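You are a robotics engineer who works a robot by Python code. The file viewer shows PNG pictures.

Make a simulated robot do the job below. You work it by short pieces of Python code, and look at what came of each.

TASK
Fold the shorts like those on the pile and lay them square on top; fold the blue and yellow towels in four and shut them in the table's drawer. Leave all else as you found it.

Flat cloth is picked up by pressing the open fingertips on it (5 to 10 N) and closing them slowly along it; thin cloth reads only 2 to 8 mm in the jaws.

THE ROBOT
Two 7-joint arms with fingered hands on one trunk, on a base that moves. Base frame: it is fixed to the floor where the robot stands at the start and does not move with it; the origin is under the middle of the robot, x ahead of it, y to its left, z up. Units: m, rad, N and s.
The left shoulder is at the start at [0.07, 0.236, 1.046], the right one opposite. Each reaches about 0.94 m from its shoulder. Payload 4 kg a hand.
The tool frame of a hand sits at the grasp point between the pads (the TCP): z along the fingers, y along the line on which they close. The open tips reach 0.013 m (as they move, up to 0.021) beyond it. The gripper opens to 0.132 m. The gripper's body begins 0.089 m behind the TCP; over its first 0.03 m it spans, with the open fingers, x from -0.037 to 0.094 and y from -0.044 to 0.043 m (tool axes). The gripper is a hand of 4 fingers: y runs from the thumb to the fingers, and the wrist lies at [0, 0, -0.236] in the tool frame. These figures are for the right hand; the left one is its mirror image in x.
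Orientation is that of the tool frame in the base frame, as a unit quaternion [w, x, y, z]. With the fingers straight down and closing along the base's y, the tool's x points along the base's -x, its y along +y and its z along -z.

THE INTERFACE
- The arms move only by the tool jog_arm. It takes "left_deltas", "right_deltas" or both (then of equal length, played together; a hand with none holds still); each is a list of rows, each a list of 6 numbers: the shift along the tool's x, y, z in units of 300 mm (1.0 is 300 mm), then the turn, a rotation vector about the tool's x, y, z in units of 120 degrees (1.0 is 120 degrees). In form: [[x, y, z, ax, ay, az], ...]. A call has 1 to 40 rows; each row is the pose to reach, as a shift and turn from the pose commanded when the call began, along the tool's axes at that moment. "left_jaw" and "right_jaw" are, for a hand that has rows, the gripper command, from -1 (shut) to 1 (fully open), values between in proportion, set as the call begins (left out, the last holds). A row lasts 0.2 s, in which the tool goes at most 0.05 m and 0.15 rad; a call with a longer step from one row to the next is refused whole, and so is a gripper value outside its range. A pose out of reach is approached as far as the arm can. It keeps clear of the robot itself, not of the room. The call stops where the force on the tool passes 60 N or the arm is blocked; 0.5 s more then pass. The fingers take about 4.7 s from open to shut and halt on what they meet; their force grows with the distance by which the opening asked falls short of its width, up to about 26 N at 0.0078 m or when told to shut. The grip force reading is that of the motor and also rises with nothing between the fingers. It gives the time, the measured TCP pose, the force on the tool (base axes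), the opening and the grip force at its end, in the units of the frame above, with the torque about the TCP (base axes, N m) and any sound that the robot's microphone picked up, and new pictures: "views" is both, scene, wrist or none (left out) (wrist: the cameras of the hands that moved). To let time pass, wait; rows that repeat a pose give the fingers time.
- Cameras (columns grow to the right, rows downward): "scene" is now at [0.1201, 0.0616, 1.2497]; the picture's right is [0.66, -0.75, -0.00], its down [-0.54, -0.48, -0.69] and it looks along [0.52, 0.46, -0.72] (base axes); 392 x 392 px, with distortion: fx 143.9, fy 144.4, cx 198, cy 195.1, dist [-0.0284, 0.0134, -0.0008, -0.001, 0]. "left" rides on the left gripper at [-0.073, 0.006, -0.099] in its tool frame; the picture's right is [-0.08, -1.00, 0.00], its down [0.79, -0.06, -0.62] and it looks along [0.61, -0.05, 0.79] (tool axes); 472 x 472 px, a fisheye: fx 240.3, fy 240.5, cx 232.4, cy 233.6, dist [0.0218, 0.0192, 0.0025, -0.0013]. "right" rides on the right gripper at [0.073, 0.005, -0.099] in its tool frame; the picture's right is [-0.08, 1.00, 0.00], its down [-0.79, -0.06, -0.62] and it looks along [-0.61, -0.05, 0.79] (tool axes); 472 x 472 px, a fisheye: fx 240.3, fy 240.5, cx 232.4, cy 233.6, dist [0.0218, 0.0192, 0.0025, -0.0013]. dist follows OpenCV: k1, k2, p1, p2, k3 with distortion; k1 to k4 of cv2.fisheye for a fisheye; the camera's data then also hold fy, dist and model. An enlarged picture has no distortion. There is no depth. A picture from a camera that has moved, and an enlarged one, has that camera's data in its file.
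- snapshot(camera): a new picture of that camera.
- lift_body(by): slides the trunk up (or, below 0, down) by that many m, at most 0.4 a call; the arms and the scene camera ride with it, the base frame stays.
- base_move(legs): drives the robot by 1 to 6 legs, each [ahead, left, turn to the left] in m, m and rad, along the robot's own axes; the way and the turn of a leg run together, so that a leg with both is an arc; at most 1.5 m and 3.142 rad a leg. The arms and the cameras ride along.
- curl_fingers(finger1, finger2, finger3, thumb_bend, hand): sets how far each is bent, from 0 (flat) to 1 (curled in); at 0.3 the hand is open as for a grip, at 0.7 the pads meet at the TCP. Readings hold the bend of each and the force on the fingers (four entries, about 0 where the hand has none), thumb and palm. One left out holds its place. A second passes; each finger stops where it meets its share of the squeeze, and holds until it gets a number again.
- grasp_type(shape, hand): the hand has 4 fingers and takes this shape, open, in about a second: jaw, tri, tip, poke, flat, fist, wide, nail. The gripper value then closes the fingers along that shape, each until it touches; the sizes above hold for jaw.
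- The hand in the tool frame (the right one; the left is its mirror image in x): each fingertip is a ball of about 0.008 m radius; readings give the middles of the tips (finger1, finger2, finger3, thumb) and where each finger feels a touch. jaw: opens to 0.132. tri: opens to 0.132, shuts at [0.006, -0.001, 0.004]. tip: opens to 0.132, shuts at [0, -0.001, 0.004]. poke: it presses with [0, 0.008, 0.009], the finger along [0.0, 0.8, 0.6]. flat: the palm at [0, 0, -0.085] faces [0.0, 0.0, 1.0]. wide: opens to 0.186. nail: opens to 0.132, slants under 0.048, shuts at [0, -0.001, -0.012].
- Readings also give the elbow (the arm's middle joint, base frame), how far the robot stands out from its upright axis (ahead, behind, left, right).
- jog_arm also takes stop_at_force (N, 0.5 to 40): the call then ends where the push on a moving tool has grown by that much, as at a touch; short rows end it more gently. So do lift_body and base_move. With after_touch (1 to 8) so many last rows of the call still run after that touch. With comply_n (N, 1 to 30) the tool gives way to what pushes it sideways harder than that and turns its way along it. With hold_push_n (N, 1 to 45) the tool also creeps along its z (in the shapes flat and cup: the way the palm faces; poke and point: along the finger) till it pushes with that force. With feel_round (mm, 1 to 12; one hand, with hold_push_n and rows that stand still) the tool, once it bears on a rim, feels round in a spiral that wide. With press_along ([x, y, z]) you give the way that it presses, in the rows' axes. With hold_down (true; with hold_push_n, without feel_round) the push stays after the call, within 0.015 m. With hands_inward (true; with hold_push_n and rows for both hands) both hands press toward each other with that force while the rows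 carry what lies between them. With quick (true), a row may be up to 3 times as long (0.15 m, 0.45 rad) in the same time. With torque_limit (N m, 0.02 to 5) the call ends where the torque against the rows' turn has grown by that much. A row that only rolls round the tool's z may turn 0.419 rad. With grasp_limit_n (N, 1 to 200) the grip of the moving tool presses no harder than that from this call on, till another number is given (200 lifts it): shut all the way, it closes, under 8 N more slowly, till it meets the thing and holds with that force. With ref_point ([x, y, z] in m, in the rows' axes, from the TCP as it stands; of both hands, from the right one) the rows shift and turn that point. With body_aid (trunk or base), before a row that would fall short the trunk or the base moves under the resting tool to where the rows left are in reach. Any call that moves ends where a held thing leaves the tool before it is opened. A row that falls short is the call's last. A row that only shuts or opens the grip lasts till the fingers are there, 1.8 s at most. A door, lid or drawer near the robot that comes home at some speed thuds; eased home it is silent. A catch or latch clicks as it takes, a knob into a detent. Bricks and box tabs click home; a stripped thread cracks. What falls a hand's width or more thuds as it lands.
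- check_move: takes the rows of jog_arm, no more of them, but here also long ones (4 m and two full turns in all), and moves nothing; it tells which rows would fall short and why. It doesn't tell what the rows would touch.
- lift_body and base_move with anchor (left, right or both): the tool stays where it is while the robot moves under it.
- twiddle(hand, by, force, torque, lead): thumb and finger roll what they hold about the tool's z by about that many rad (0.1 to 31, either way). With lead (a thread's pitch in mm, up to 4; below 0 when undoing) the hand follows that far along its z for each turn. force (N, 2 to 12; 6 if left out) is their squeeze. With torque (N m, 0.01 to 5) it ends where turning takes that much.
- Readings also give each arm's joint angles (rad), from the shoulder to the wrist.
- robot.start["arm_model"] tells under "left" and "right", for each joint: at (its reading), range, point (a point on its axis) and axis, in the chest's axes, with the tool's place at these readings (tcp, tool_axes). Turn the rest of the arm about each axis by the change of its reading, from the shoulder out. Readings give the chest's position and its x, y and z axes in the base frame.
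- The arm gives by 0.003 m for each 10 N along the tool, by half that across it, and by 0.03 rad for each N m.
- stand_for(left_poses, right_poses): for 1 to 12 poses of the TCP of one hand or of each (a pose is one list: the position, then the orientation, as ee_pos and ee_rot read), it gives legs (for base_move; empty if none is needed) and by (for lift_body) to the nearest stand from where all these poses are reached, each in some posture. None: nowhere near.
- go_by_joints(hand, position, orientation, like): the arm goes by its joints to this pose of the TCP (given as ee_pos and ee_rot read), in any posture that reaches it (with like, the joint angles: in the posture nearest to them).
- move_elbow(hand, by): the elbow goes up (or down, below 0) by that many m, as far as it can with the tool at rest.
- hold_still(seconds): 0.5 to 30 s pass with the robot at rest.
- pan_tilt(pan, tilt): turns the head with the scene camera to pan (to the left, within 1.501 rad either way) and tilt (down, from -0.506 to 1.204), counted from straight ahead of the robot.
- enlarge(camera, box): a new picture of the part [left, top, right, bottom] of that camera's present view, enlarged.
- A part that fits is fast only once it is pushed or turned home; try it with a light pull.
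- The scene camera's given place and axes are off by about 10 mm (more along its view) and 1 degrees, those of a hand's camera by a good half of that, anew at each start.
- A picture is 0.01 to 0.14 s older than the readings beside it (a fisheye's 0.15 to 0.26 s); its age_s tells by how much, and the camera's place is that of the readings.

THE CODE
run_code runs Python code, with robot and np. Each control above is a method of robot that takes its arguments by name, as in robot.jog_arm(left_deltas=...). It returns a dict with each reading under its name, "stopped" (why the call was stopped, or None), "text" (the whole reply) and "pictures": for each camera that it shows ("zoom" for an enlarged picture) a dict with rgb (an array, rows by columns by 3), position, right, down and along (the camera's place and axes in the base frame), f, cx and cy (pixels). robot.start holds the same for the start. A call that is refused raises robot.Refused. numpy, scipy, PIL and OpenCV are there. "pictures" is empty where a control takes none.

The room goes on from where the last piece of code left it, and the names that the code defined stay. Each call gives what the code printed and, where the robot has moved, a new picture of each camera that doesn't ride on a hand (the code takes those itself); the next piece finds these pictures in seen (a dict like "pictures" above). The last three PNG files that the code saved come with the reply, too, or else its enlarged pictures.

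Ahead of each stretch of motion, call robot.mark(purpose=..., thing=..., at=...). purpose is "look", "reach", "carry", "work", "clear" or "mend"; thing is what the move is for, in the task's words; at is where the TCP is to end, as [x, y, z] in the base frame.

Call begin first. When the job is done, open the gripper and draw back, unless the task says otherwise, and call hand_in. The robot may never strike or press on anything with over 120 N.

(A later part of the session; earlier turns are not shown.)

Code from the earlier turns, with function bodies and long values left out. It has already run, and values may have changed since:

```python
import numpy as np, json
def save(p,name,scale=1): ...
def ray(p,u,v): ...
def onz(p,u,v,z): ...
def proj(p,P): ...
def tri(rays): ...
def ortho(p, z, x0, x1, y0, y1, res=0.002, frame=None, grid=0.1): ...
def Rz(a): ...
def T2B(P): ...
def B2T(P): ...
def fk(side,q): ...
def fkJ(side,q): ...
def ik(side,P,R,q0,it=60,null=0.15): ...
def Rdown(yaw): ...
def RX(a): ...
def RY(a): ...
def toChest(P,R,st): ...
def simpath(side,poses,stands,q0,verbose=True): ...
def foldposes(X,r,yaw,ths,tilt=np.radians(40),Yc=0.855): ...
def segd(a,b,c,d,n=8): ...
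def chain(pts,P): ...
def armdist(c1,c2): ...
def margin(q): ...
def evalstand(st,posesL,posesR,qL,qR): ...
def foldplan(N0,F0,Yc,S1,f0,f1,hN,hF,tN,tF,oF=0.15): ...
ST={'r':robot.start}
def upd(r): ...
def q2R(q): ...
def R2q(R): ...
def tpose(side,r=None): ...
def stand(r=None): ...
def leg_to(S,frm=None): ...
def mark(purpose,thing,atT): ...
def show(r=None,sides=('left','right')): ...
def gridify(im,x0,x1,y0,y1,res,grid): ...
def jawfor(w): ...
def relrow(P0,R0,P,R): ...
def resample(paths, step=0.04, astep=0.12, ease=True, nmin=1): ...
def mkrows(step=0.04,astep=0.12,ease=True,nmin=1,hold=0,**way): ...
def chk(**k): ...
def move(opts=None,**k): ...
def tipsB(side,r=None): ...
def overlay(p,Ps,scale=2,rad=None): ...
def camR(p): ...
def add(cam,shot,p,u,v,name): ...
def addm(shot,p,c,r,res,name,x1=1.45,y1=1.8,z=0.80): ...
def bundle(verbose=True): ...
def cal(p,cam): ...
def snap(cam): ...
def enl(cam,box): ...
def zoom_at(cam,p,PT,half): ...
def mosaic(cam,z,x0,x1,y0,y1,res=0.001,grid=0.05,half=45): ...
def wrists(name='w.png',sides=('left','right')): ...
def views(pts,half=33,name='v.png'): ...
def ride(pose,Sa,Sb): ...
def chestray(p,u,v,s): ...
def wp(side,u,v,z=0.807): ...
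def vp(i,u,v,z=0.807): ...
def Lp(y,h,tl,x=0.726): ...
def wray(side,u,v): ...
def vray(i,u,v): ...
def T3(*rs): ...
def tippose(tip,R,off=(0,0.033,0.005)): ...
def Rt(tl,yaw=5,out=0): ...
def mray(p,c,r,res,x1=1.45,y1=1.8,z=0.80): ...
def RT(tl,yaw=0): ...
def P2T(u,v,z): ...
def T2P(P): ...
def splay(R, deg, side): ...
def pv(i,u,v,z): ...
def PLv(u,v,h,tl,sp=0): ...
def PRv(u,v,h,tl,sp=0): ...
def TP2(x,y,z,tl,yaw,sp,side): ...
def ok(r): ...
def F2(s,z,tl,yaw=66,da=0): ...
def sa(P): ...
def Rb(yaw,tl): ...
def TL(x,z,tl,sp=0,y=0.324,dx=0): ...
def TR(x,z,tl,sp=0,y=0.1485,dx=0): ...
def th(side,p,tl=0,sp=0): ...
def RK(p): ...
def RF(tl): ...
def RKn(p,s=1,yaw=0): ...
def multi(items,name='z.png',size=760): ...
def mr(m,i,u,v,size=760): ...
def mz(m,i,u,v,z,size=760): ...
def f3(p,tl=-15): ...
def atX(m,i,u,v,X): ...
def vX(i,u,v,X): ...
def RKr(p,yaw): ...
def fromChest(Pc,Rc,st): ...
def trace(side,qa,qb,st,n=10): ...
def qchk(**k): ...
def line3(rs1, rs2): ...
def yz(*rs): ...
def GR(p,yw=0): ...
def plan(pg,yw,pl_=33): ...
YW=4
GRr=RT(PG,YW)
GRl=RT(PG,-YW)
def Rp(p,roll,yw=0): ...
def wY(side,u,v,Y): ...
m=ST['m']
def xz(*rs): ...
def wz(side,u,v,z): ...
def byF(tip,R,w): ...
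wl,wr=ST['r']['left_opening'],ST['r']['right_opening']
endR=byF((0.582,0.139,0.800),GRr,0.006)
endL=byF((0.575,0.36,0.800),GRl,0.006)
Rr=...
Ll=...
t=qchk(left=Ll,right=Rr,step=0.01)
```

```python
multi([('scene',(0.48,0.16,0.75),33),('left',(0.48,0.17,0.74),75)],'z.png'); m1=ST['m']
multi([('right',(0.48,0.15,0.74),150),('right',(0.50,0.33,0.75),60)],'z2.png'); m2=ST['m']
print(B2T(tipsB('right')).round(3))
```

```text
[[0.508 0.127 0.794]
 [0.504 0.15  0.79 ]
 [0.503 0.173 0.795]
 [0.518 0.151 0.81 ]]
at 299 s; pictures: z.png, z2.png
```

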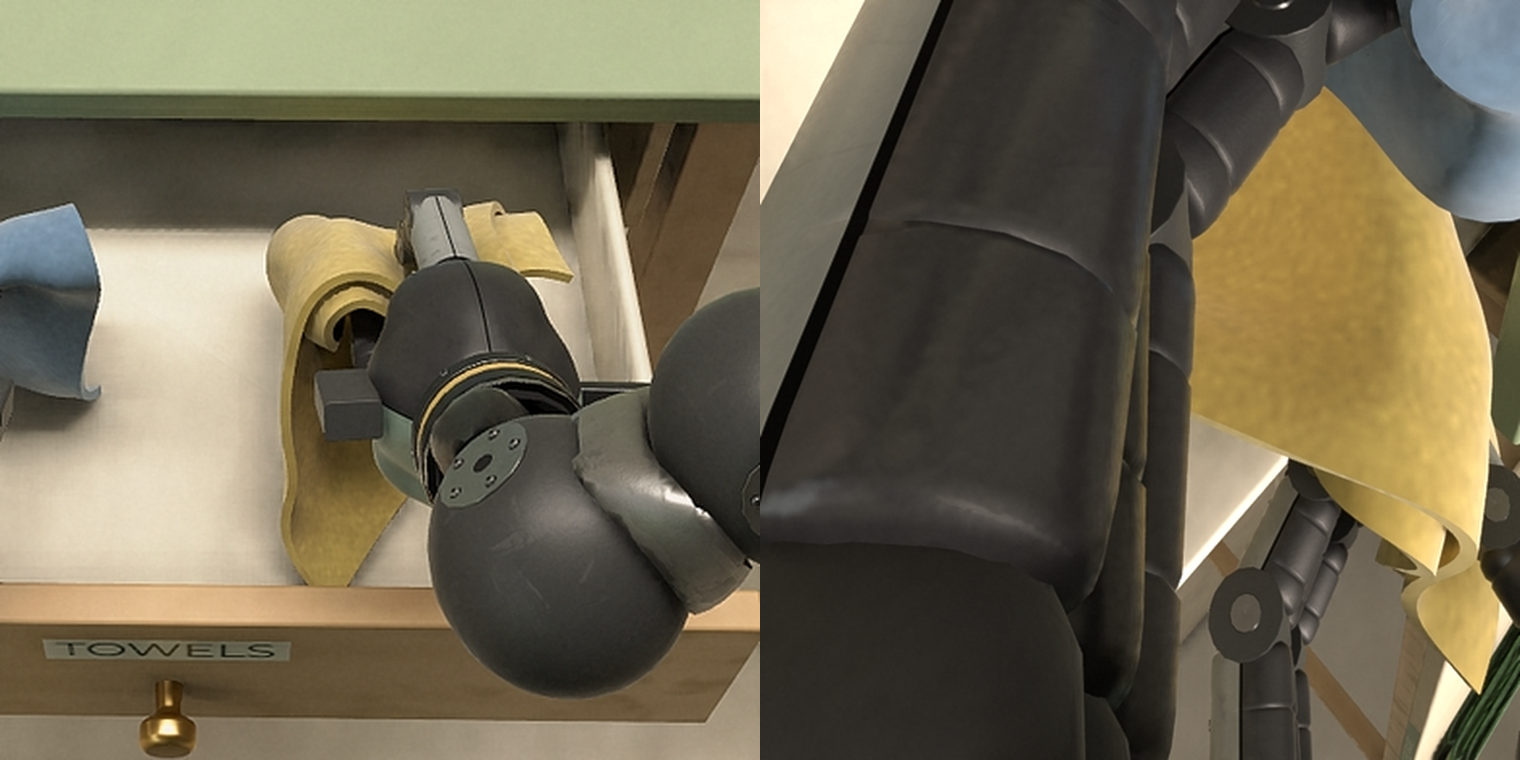

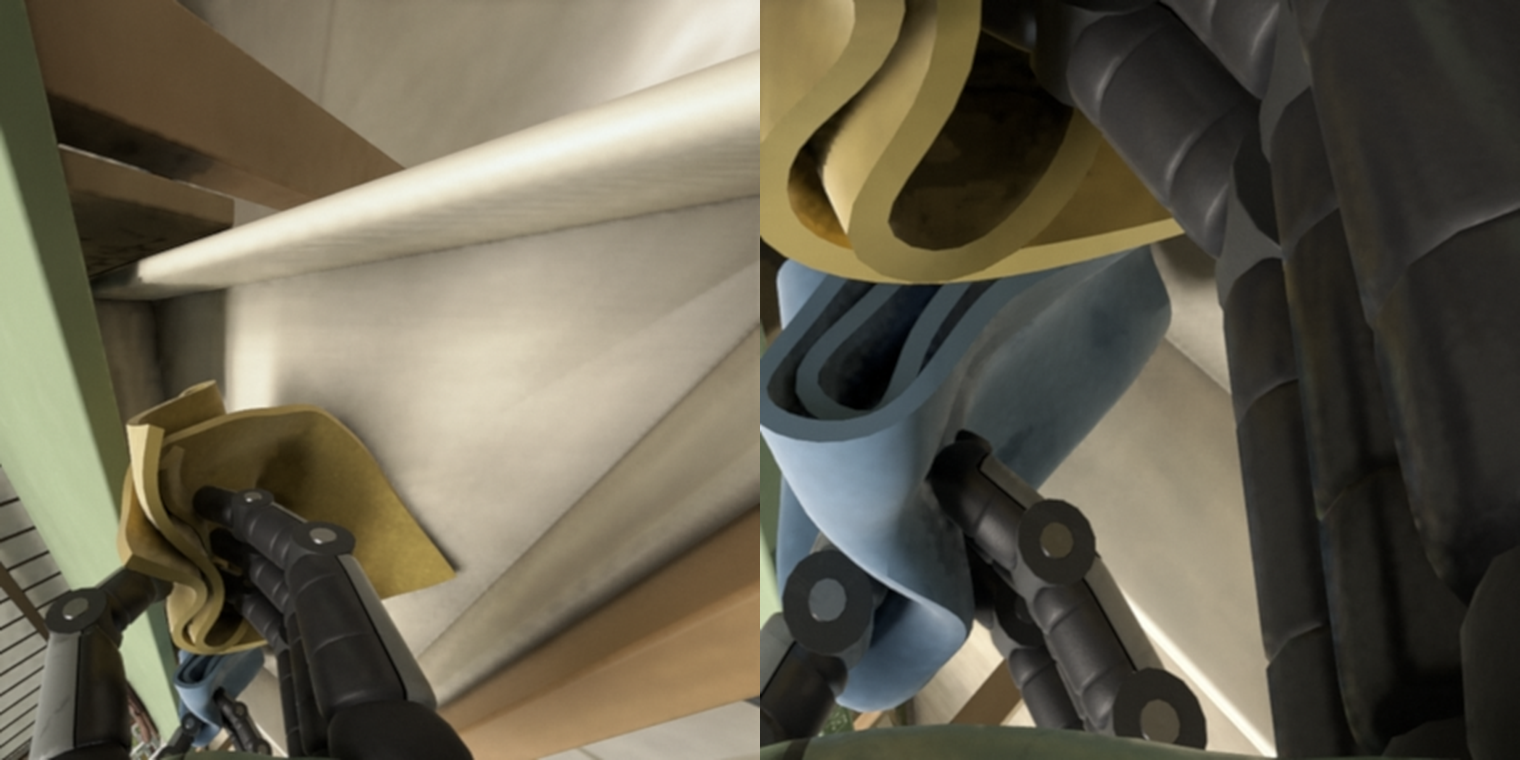

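```python
wrists(); multi([('scene',(0.52,0.36,0.75),26),('left',(0.52,0.38,0.73),130)],'z.png'); m3=ST['m']
print('Q4 corner',mz(m2,0,460,572,0.688),mz(m2,0,460,572,0.695),'edge',mz(m2,0,400,490,0.688),mz(m2,0,330,412,0.69), 'near edge',mz(m2,0,385,598,0.688))
print('scene: right edge',mz(m1,0,350,585,0.688),mz(m1,0,405,500,0.688),'near edge',mz(m1,0,308,585,0.688),mz(m1,0,283,530,0.688))
print('Q1/Q2 fold end',T3(mr(m2,0,212,382),mr(m1,0,497,204)))
print('Q2 corner',T3(mr(m2,0,150,427),mr(m1,0,572,277)))
```

```text
Q4 corner [0.413 0.179 0.688] [0.414 0.175 0.695] edge [0.459 0.144 0.688] [0.511 0.11  0.69 ] near edge [0.436 0.222 0.688]
scene: right edge [0.415 0.174 0.688] [0.455 0.146 0.688] near edge [0.415 0.193 0.688] [0.44  0.204 0.688]
Q1/Q2 fold end (array([0.5923, 0.0938, 0.717 ]), [0.0056, 0.0056])
Q2 corner (array([0.4897, 0.0857, 0.8296]), [0.0006, 0.0006])
at 299 s; pictures: w.png, z.png
```

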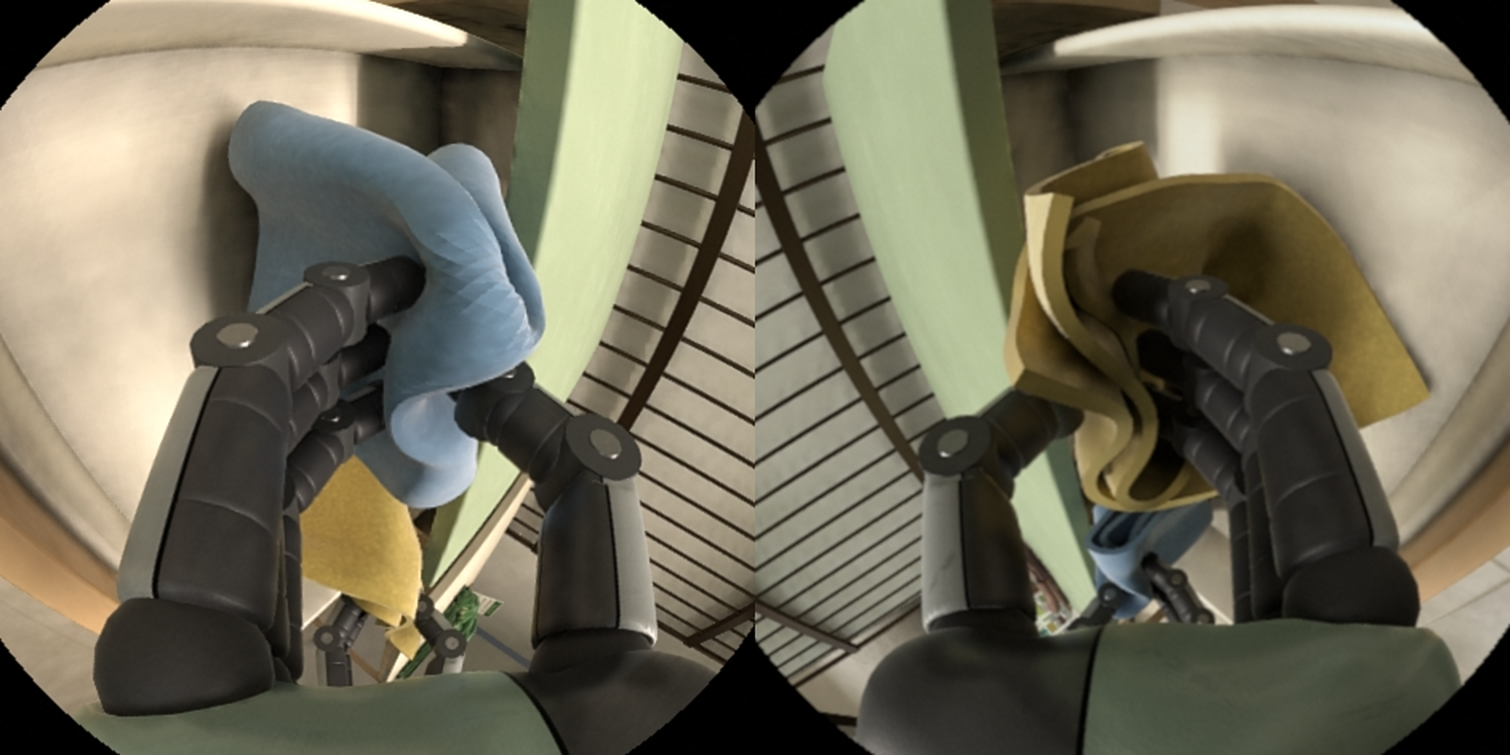

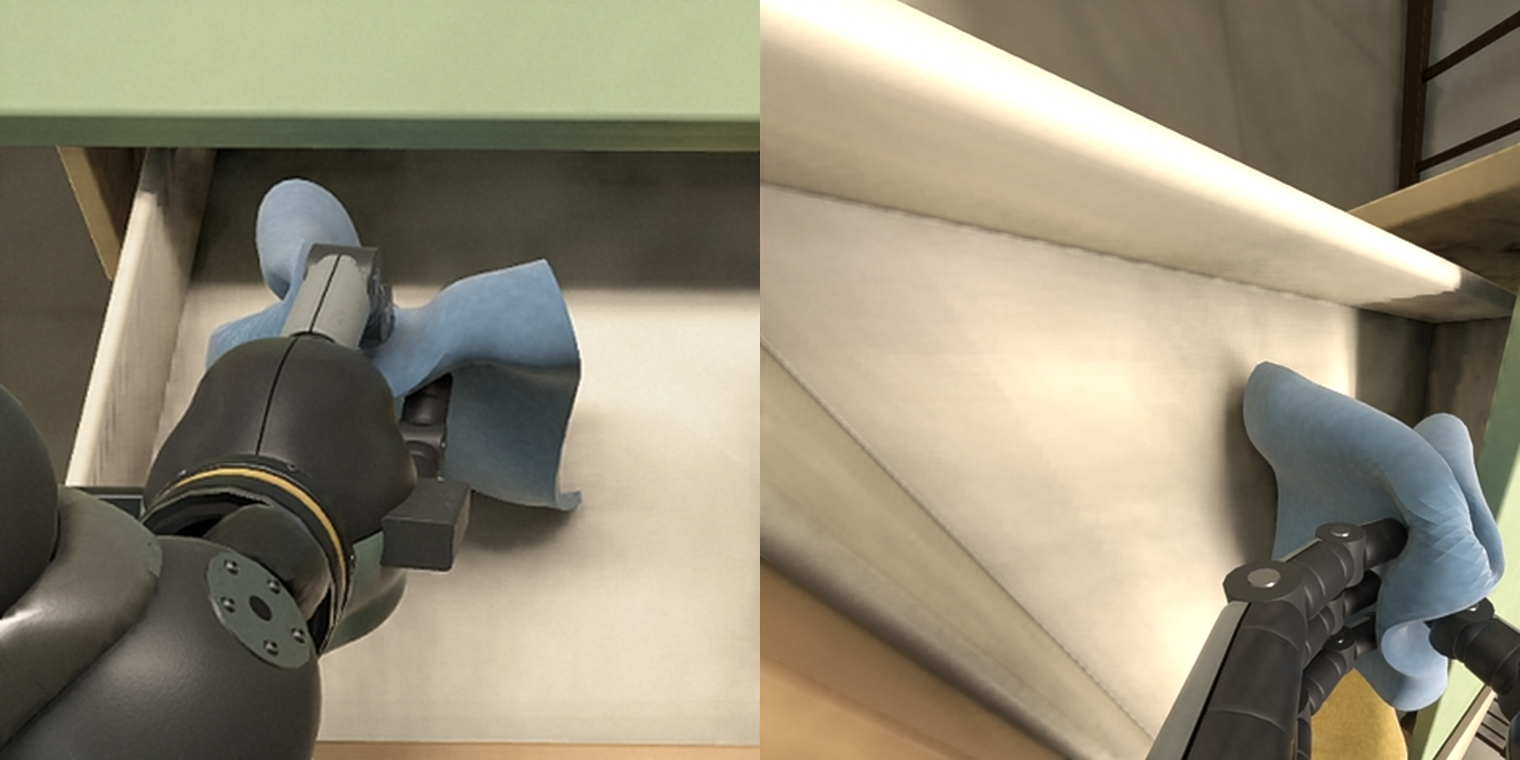

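```python
print('blue low corner',T3(mr(m3,0,560,508),mr(m2,1,1170,315)))
YL=0.366
Ll=[((0.53,0.361,0.801),RT(49,-3)),((0.566,YL,0.797),RT(49,-3))]
L2=[((0.546,YL,0.779),RT(46,-3)),((0.523,YL,0.751),RT(41,-3)),((0.506,YL,0.728),RT(34,-3)),((0.499,YL,0.718),RT(31,-3))]
t=qchk(left=Ll+L2,step=0.01); print(t)
if 'every row' in t:
    mark('carry','blue towel',L2[-1][0])
    r=ok(move(left=Ll,step=0.009,hold=2))
    r=move(left=L2,step=0.009,astep=0.05); show()
    wrists(); views([(0.54,0.36,0.71),(0.52,0.16,0.73)],half=28)
```

```text
blue low corner (array([0.4785, 0.2946, 0.7519]), [0.0054, 0.0054])
every row is in reach
t 304.3 stand -0.020 0.247 0.1 cz 1.264
  left [0.4983 0.3662 0.7178] y [-0.86  0.04 -0.52] z [ 0.52 -0.03 -0.86] F [0.2 0.  0.3] open 0.0015 grip 13.6 ff [0.0, 0.0, 0.0, 0.1, 0.1, 0.1] q [ 1.19  0.56 -2.    1.79 -0.63 -0.91 -0.69]
  right [0.5038 0.15   0.8   ] y [-0.66 -0.04 -0.75] z [ 0.74  0.05 -0.67] F [-1.1  0.3 -0.5] open 0.0023 grip 13.7 ff [0.0, 0.0, 0.1, 0.1, 0.1, 0.0] q [ 1.32  0.57 -2.2   2.02 -0.19 -1.24 -0.91]
at 304 s; pictures: scene, w.png, v.png
```

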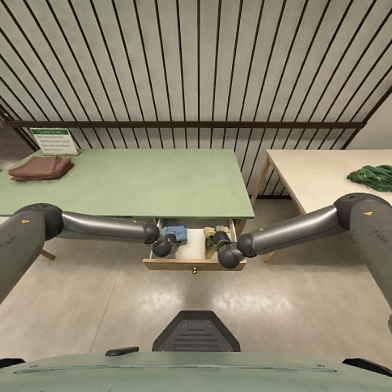

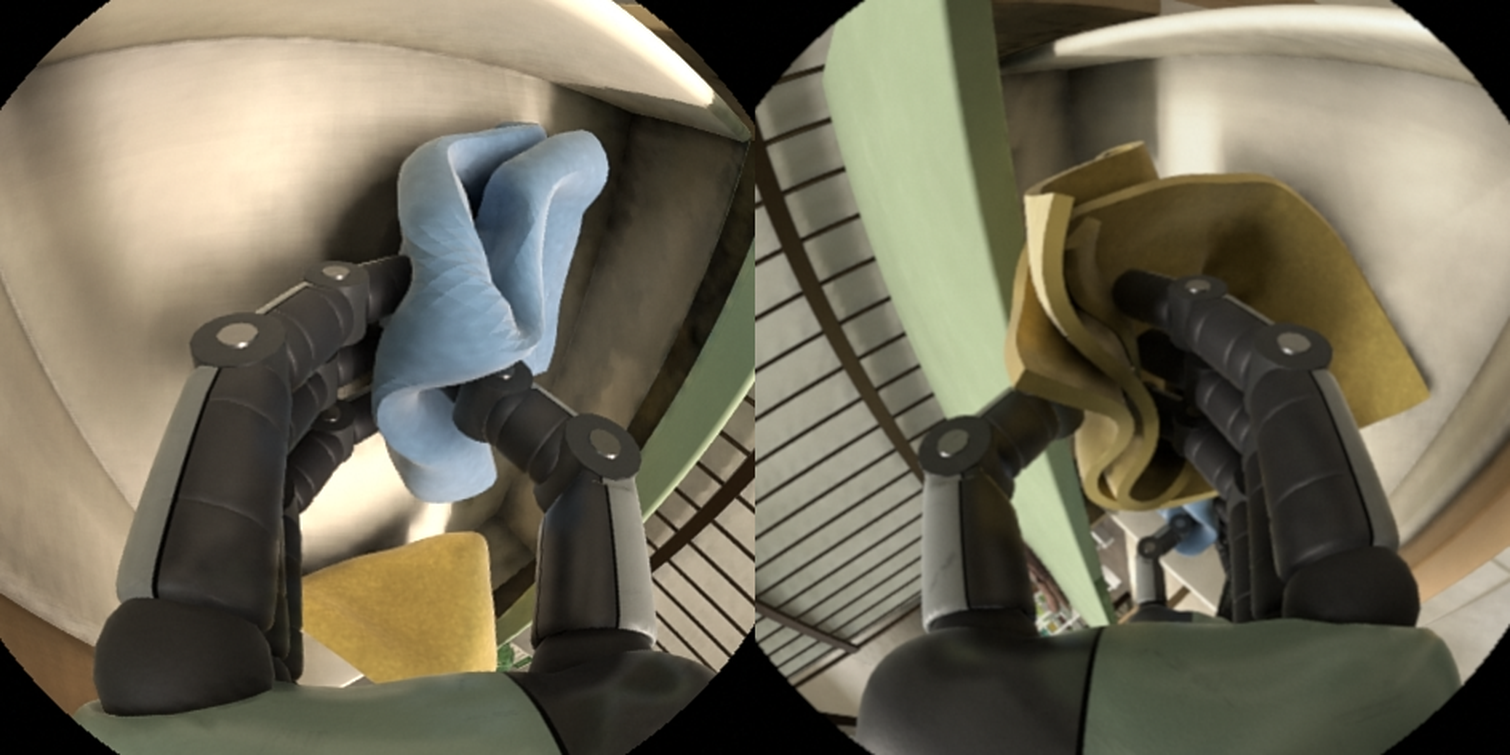

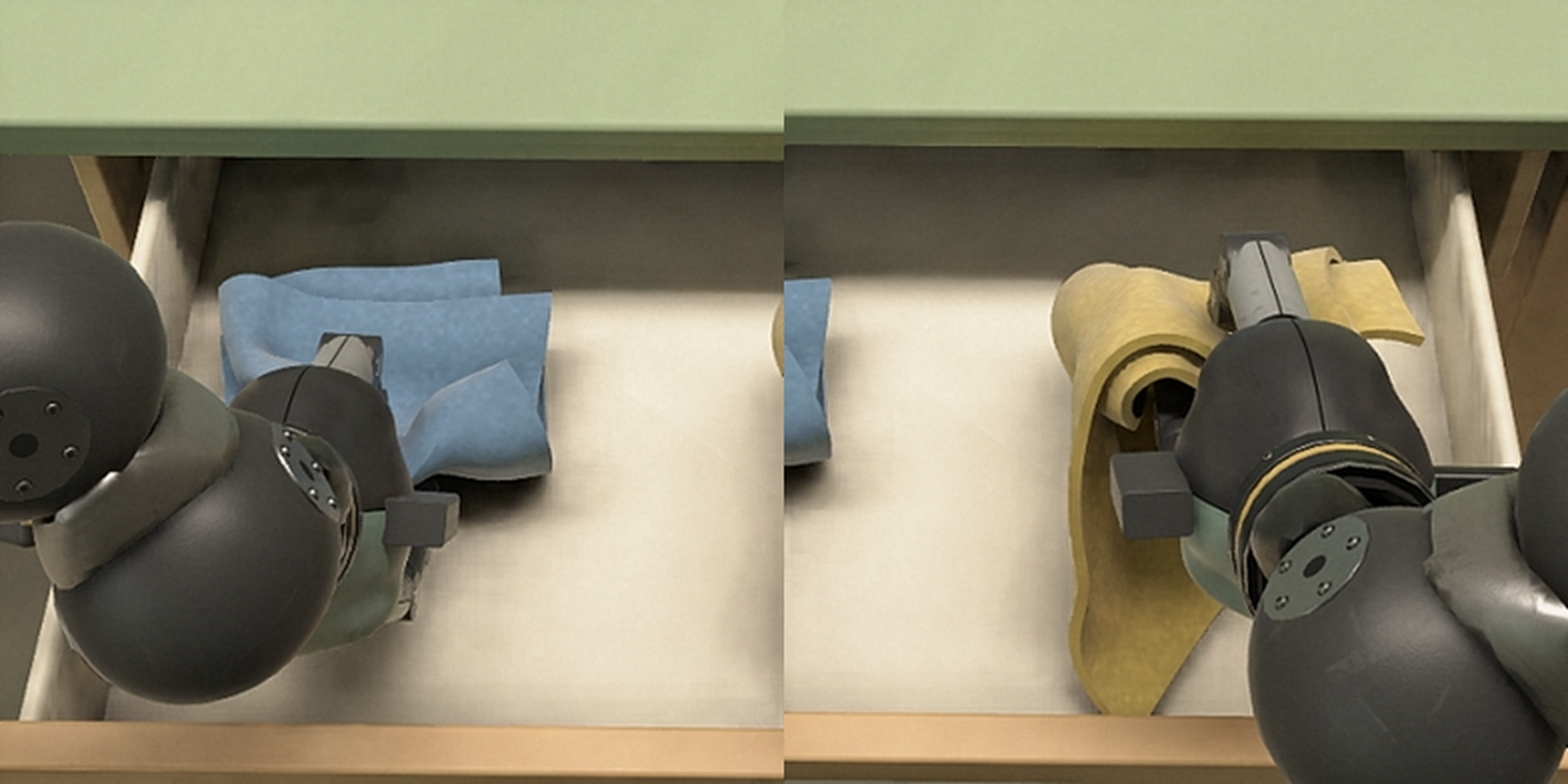

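```python
PL,RL=tpose('left')
op=[]
for k in range(1,14):
    s=k/13; w=0.002+0.073*s
    op.append(byF((0.4955-0.044*s,YL,0.706-0.007*min(1,2*s)),RT(31-11*s,-3),w))
print(op[0][0],op[6][0],op[-1][0])
mark('clear','blue towel',(0.49,0.375,0.86))
r=upd(robot.jog_arm(left_deltas=[relrow(PL,RL,P,R) for P,R in op],left_jaw=jawfor(0.075))); show(sides=('left',))
wrists(sides=('left',)); views([(0.53,0.36,0.71)],half=26)
```

```text
[0.50023484 0.36557448 0.71542892] [0.49606103 0.36472894 0.71588511] [0.49295886 0.36382723 0.71943139]
t 307.4 stand -0.020 0.247 0.1 cz 1.264
  left [0.4941 0.3633 0.7199] y [-0.94  0.05 -0.35] z [ 0.35 -0.01 -0.94] F [ 0.5 -0.3  0. ] open 0.0743 grip 0.1 ff [0.1, 0.0, 0.0, 0.0, 0.1, 0.1] q [ 1.2   0.52 -1.88  1.71 -0.91 -0.7  -0.57]
at 307 s; pictures: scene, w.png, v.png
```

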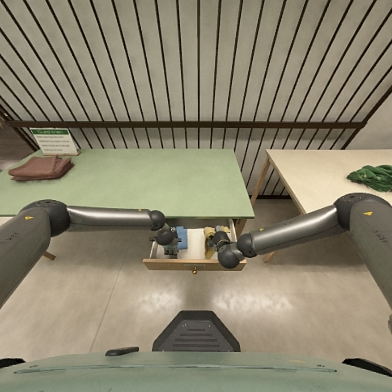

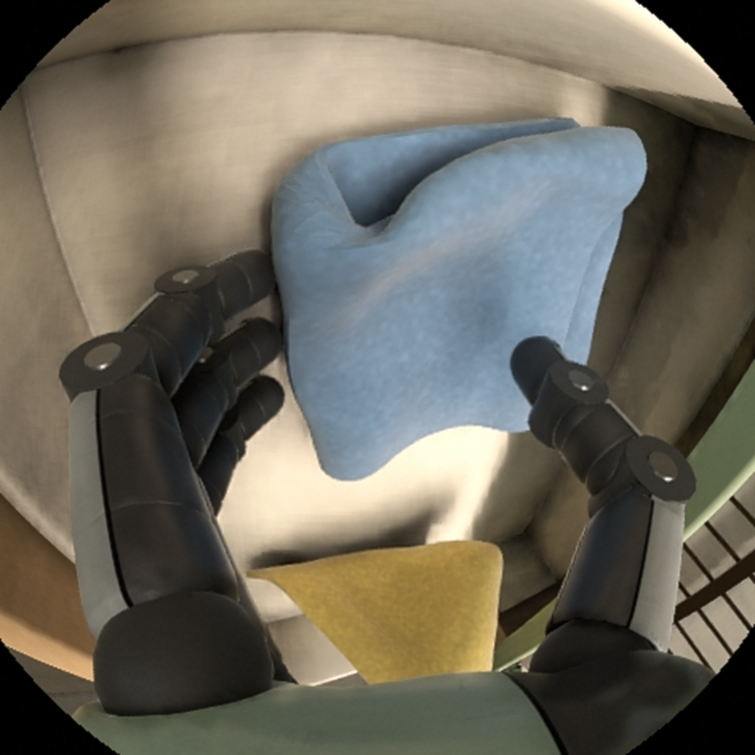

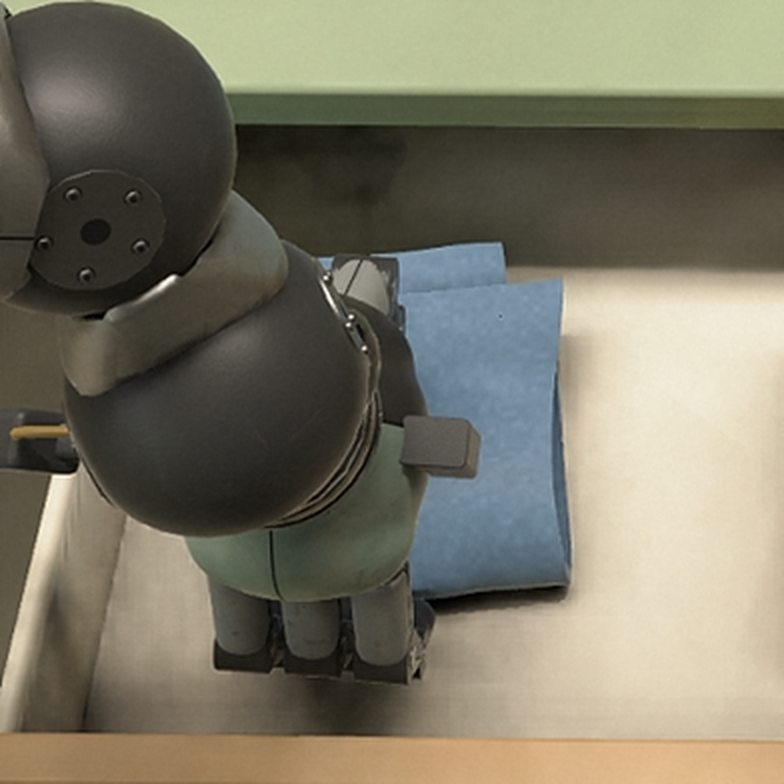

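```python
w=0.075
Ll=[byF((0.447,YL,0.703),RT(16,-3),w),byF((0.446,YL,0.725),RT(14,-3),w),((0.492,0.375,0.80),RT(13,-3)),((0.49,0.44,0.875),RT(15,-3))]
t=qchk(left=Ll,step=0.02); print(t)
if 'every row' in t:
    r=move(left=Ll,step=0.02); show(sides=('left',))
    wrists(); views([(0.53,0.36,0.71),(0.52,0.16,0.73)],half=28)
```

```text
every row is in reach
t 310.3 stand -0.020 0.247 0.1 cz 1.263
  left [0.4896 0.4412 0.8742] y [-0.97  0.05 -0.25] z [ 0.25 -0.02 -0.97] F [-0.1 -0.4  0.1] open 0.0743 grip 0.0 ff [0.0, 0.1, 0.0, 0.1, 0.0, 0.1] q [ 1.51  0.78 -1.77  2.02 -1.25 -0.38 -0.43]
at 310 s; pictures: scene, w.png, v.png
```

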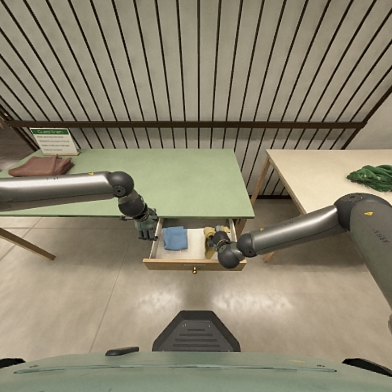

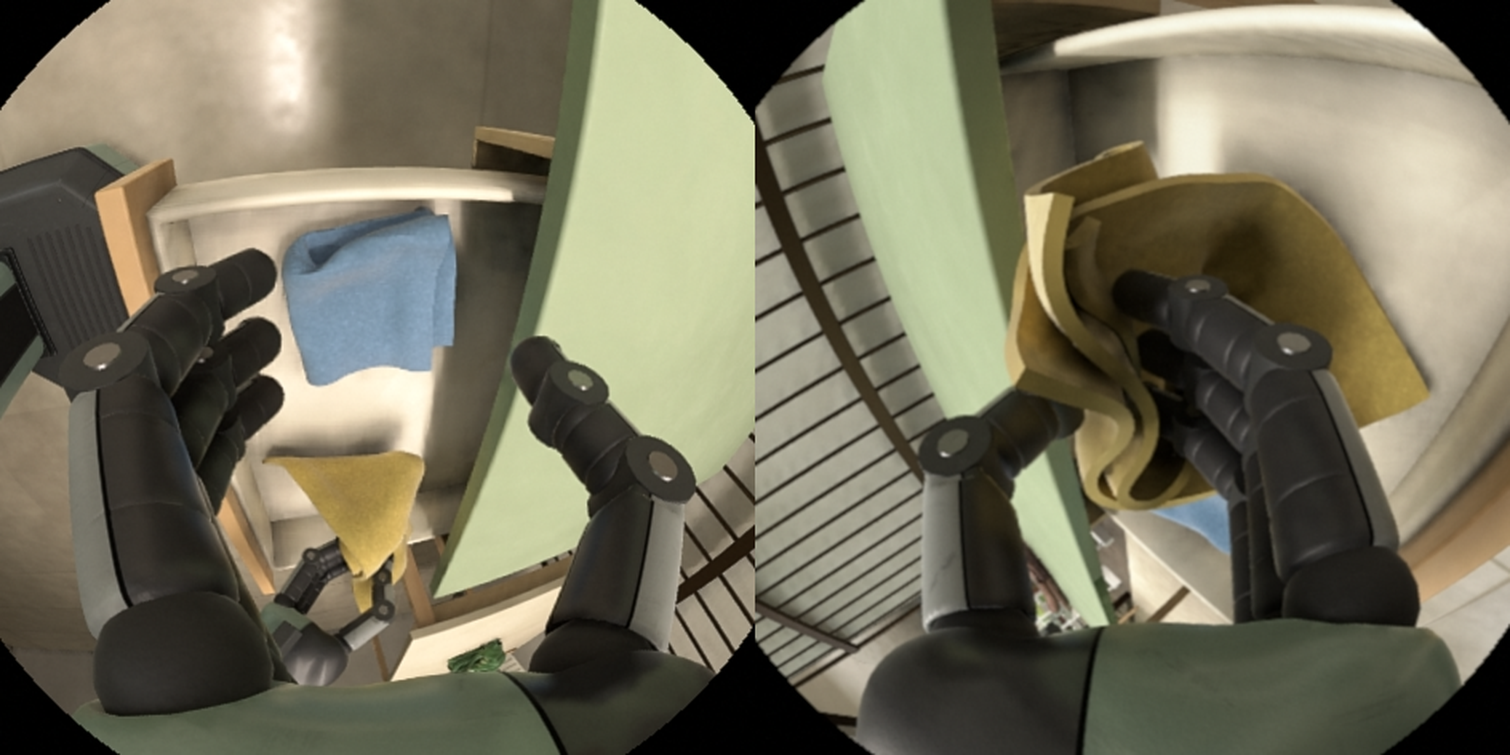

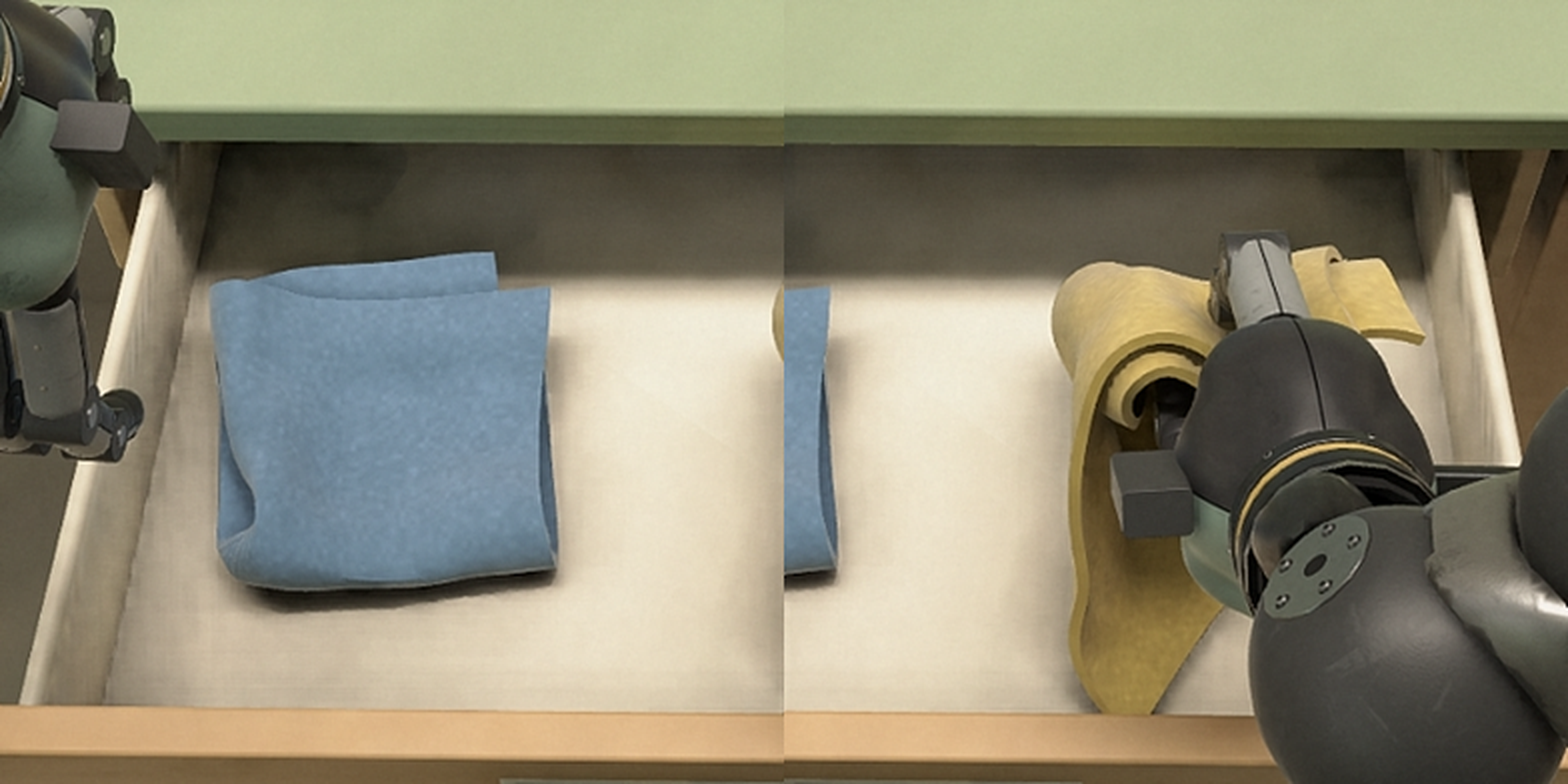

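```python
multi([('left',(0.50,0.19,0.73),70),('scene',(0.49,0.16,0.74),30)],'z.png'); m=ST['m']
print('spine',T3(wray('left',420,461),vray(1,1080,272)),wY('left',422,462,0.2))
print('corner',wp('left',264,460,0.688),'lift-off',wp('left',285,466,0.69))
print('blue',[vp(0,u,v,0.70) for u,v in [(551,288),(494,252),(212,284),(557,569),(235,578)]])
```

```text
spine (array([0.571 , 0.1988, 0.7392]), [0.0005, 0.0005]) [0.572 0.2   0.741]
corner [0.411 0.181 0.688] lift-off [0.432 0.167 0.69 ]
blue [array([0.587, 0.304, 0.7  ]), array([0.605, 0.329, 0.7  ]), array([0.588, 0.449, 0.7  ]), array([0.464, 0.294, 0.7  ]), array([0.46 , 0.417, 0.7  ])]
at 310 s; pictures: z.png
```

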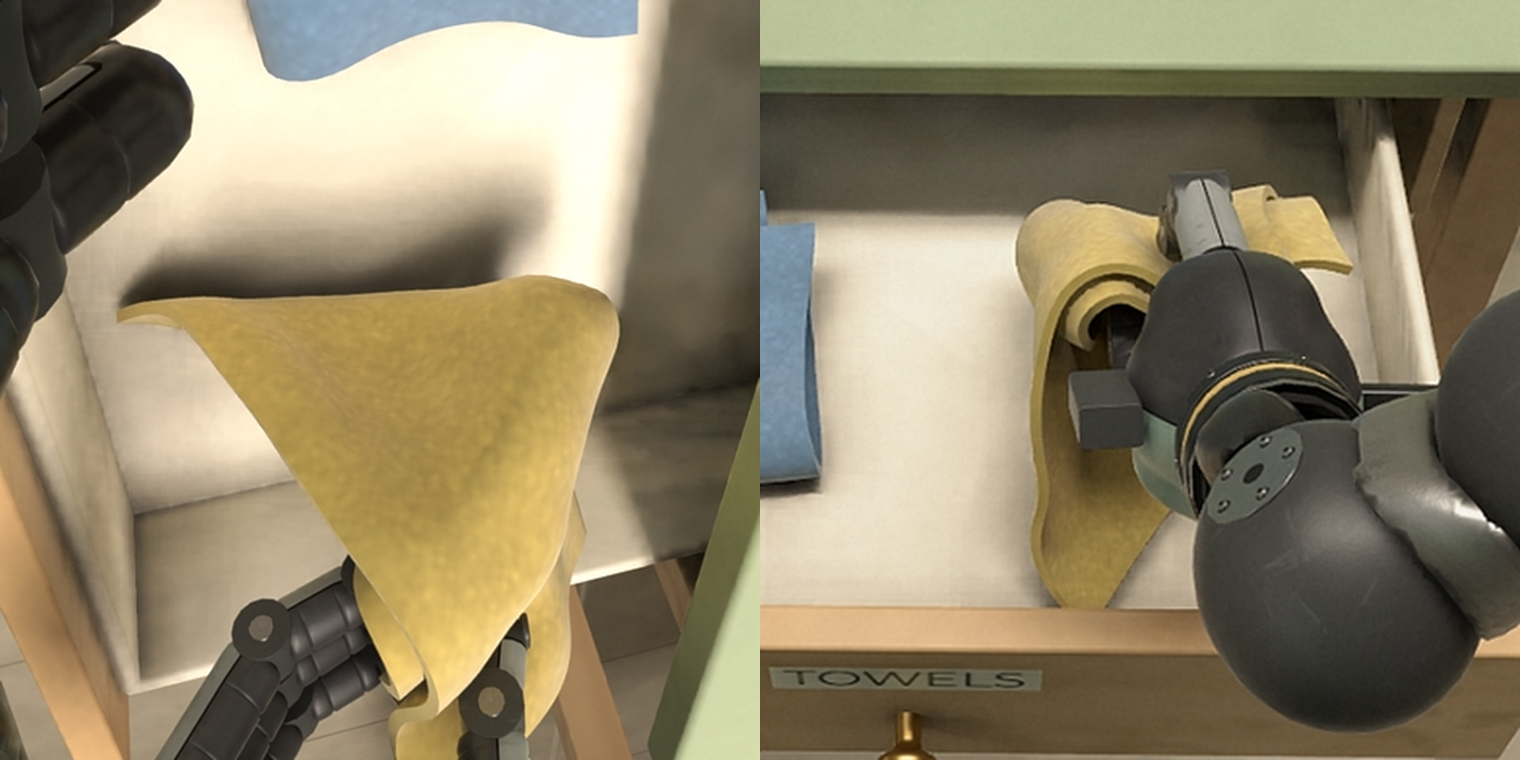

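```python
Rr=[((0.508,0.14,0.818),RT(48,3)),((0.527,0.119,0.82),RT(48,1)),((0.566,0.117,0.797),RT(48,0))]
R2=[((0.556,0.158,0.782),RT(45,-3)),((0.54,0.19,0.763),RT(41,-6))]
R3=[((0.52,0.213,0.735),RT(35,-8)),((0.508,0.221,0.718),RT(31,-8))]
t=qchk(right=Rr+R2+R3,step=0.01); print(t)
if 'every row' in t:
    mark('mend','yellow towel',Rr[-1][0])
    r=move(right=Rr,step=0.009); show(sides=('right',))
    wrists(); multi([('left',(0.55,0.16,0.73),70),('scene',(0.54,0.15,0.73),30)],'z.png'); m=ST['m']
```

```text
every row is in reach
t 313.2 stand -0.020 0.247 0.1 cz 1.263
  right [0.5657 0.1169 0.7963] y [-0.67 -0.   -0.74] z [ 0.74 -0.01 -0.67] F [-1.3  0.5 -0.3] open 0.0023 grip 14.0 ff [0.0, 0.1, 0.0, 0.0, 0.0, 0.1] q [ 1.26  0.63 -2.02  1.87 -0.32 -1.12 -0.92]
at 313 s; pictures: scene, w.png, z.png
```

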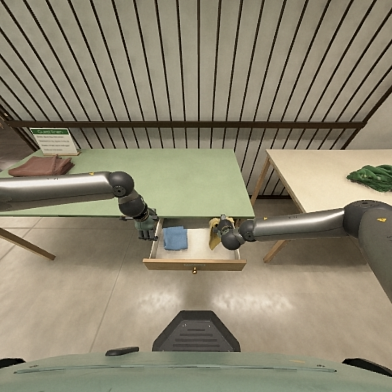

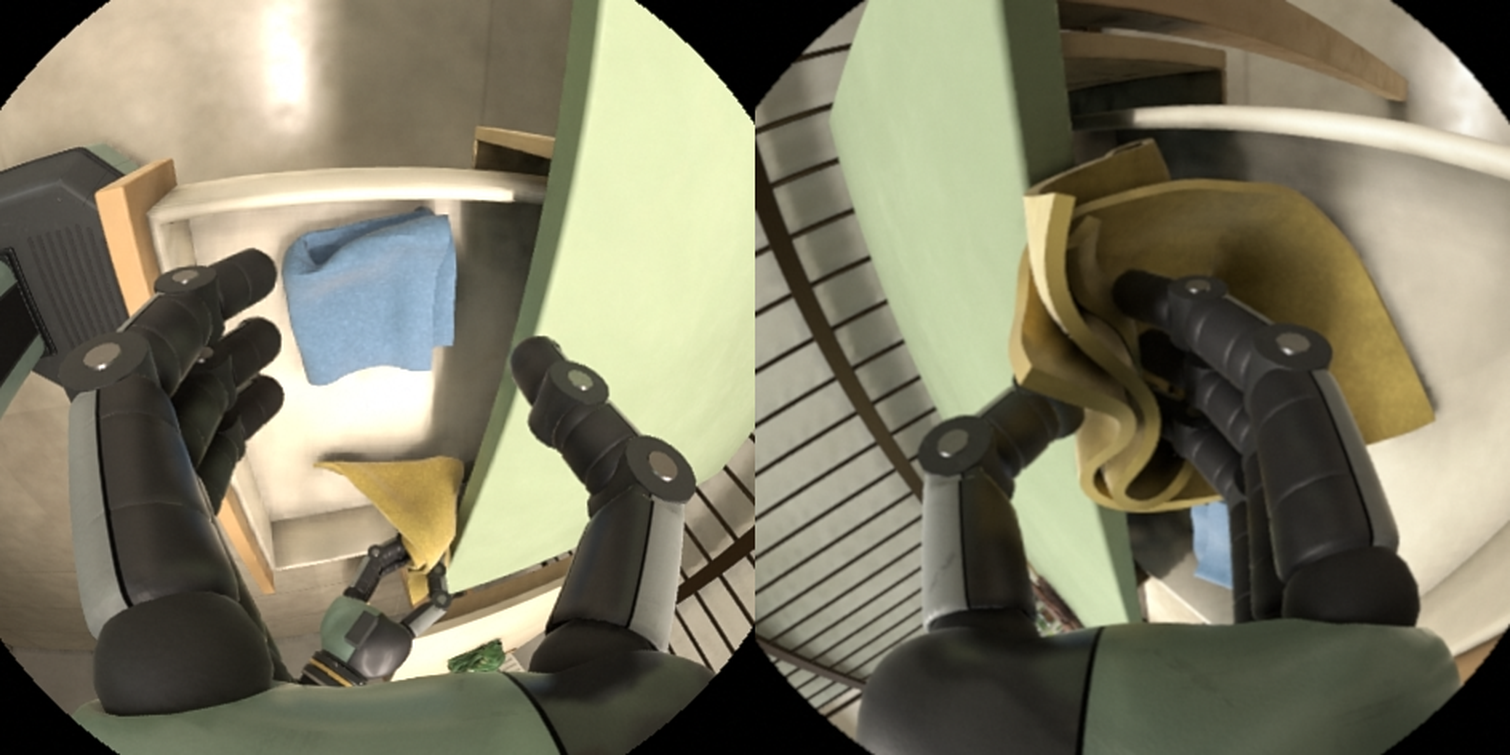

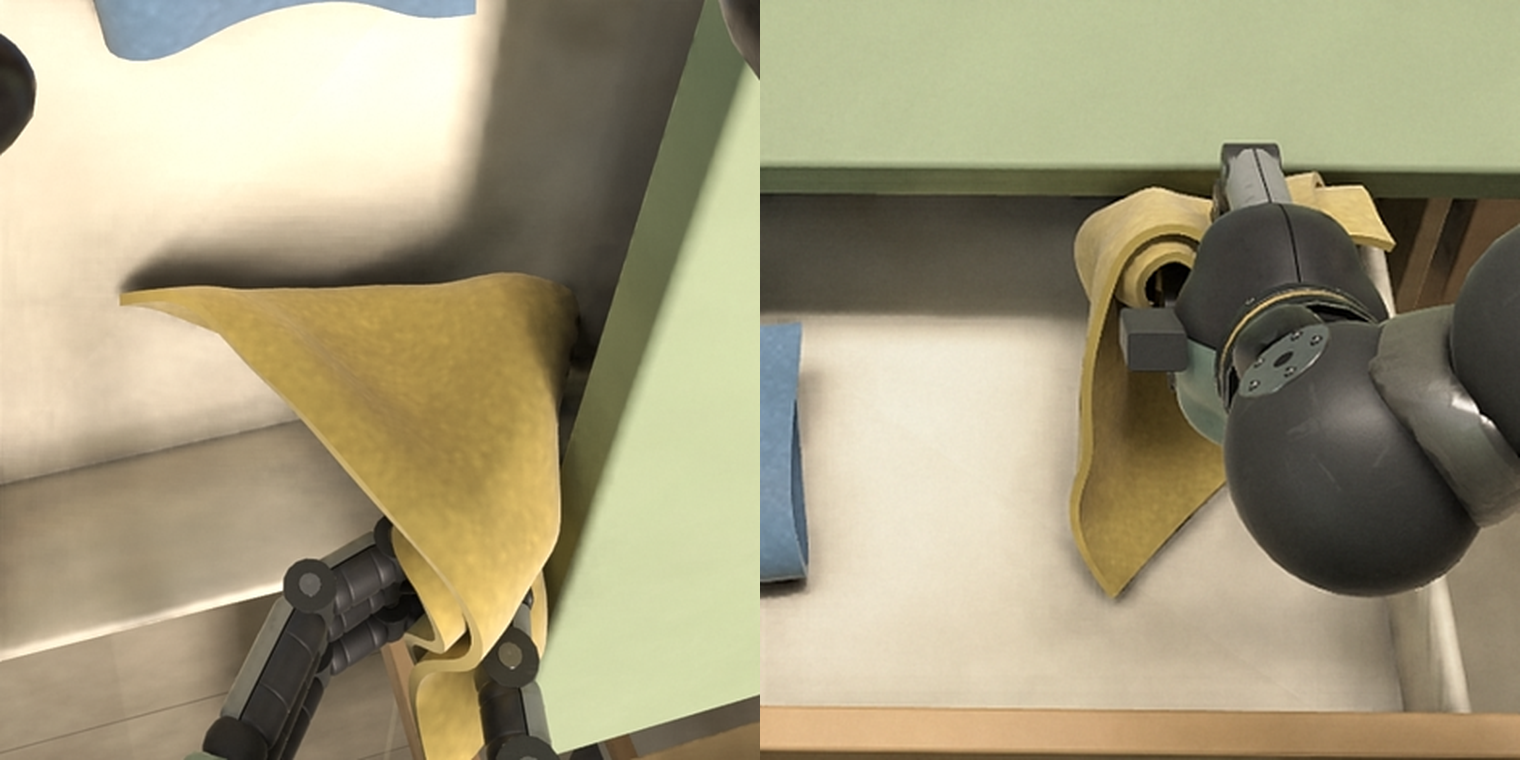

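```python
print('C',mz(m,1,1115,597,0.69),wp('right',1434,418,0.69),'edge',mz(m,1,1225,487,0.69),wp('right',1320,205,0.69))
R2=[((0.563,0.158,0.786),RT(46,-3)),((0.553,0.198,0.768),RT(42,-6))]
t=qchk(right=R2+R3,step=0.01); print(t)
if 'every row' in t:
    mark('mend','yellow towel',R2[-1][0])
    r=move(right=R2,step=0.009); show(sides=('right',))
    wrists(); multi([('left',(0.55,0.21,0.72),75),('scene',(0.54,0.19,0.72),30)],'z.png'); m=ST['m']
```

```text
C [0.461 0.163 0.69 ] [0.47  0.161 0.69 ] edge [0.512 0.11  0.69 ] [0.552 0.08  0.69 ]
every row is in reach
t 316.1 stand -0.020 0.247 0.1 cz 1.263
  right [0.5533 0.1986 0.7695] y [-0.73  0.08 -0.67] z [ 0.67 -0.07 -0.74] F [-0.9  0.1 -0.2] open 0.0023 grip 14.2 ff [0.0, 0.0, 0.0, 0.0, 0.0, 0.1] q [ 0.95  0.42 -1.6   1.68 -0.71 -1.26 -0.8 ]
at 316 s; pictures: scene, w.png, z.png
```

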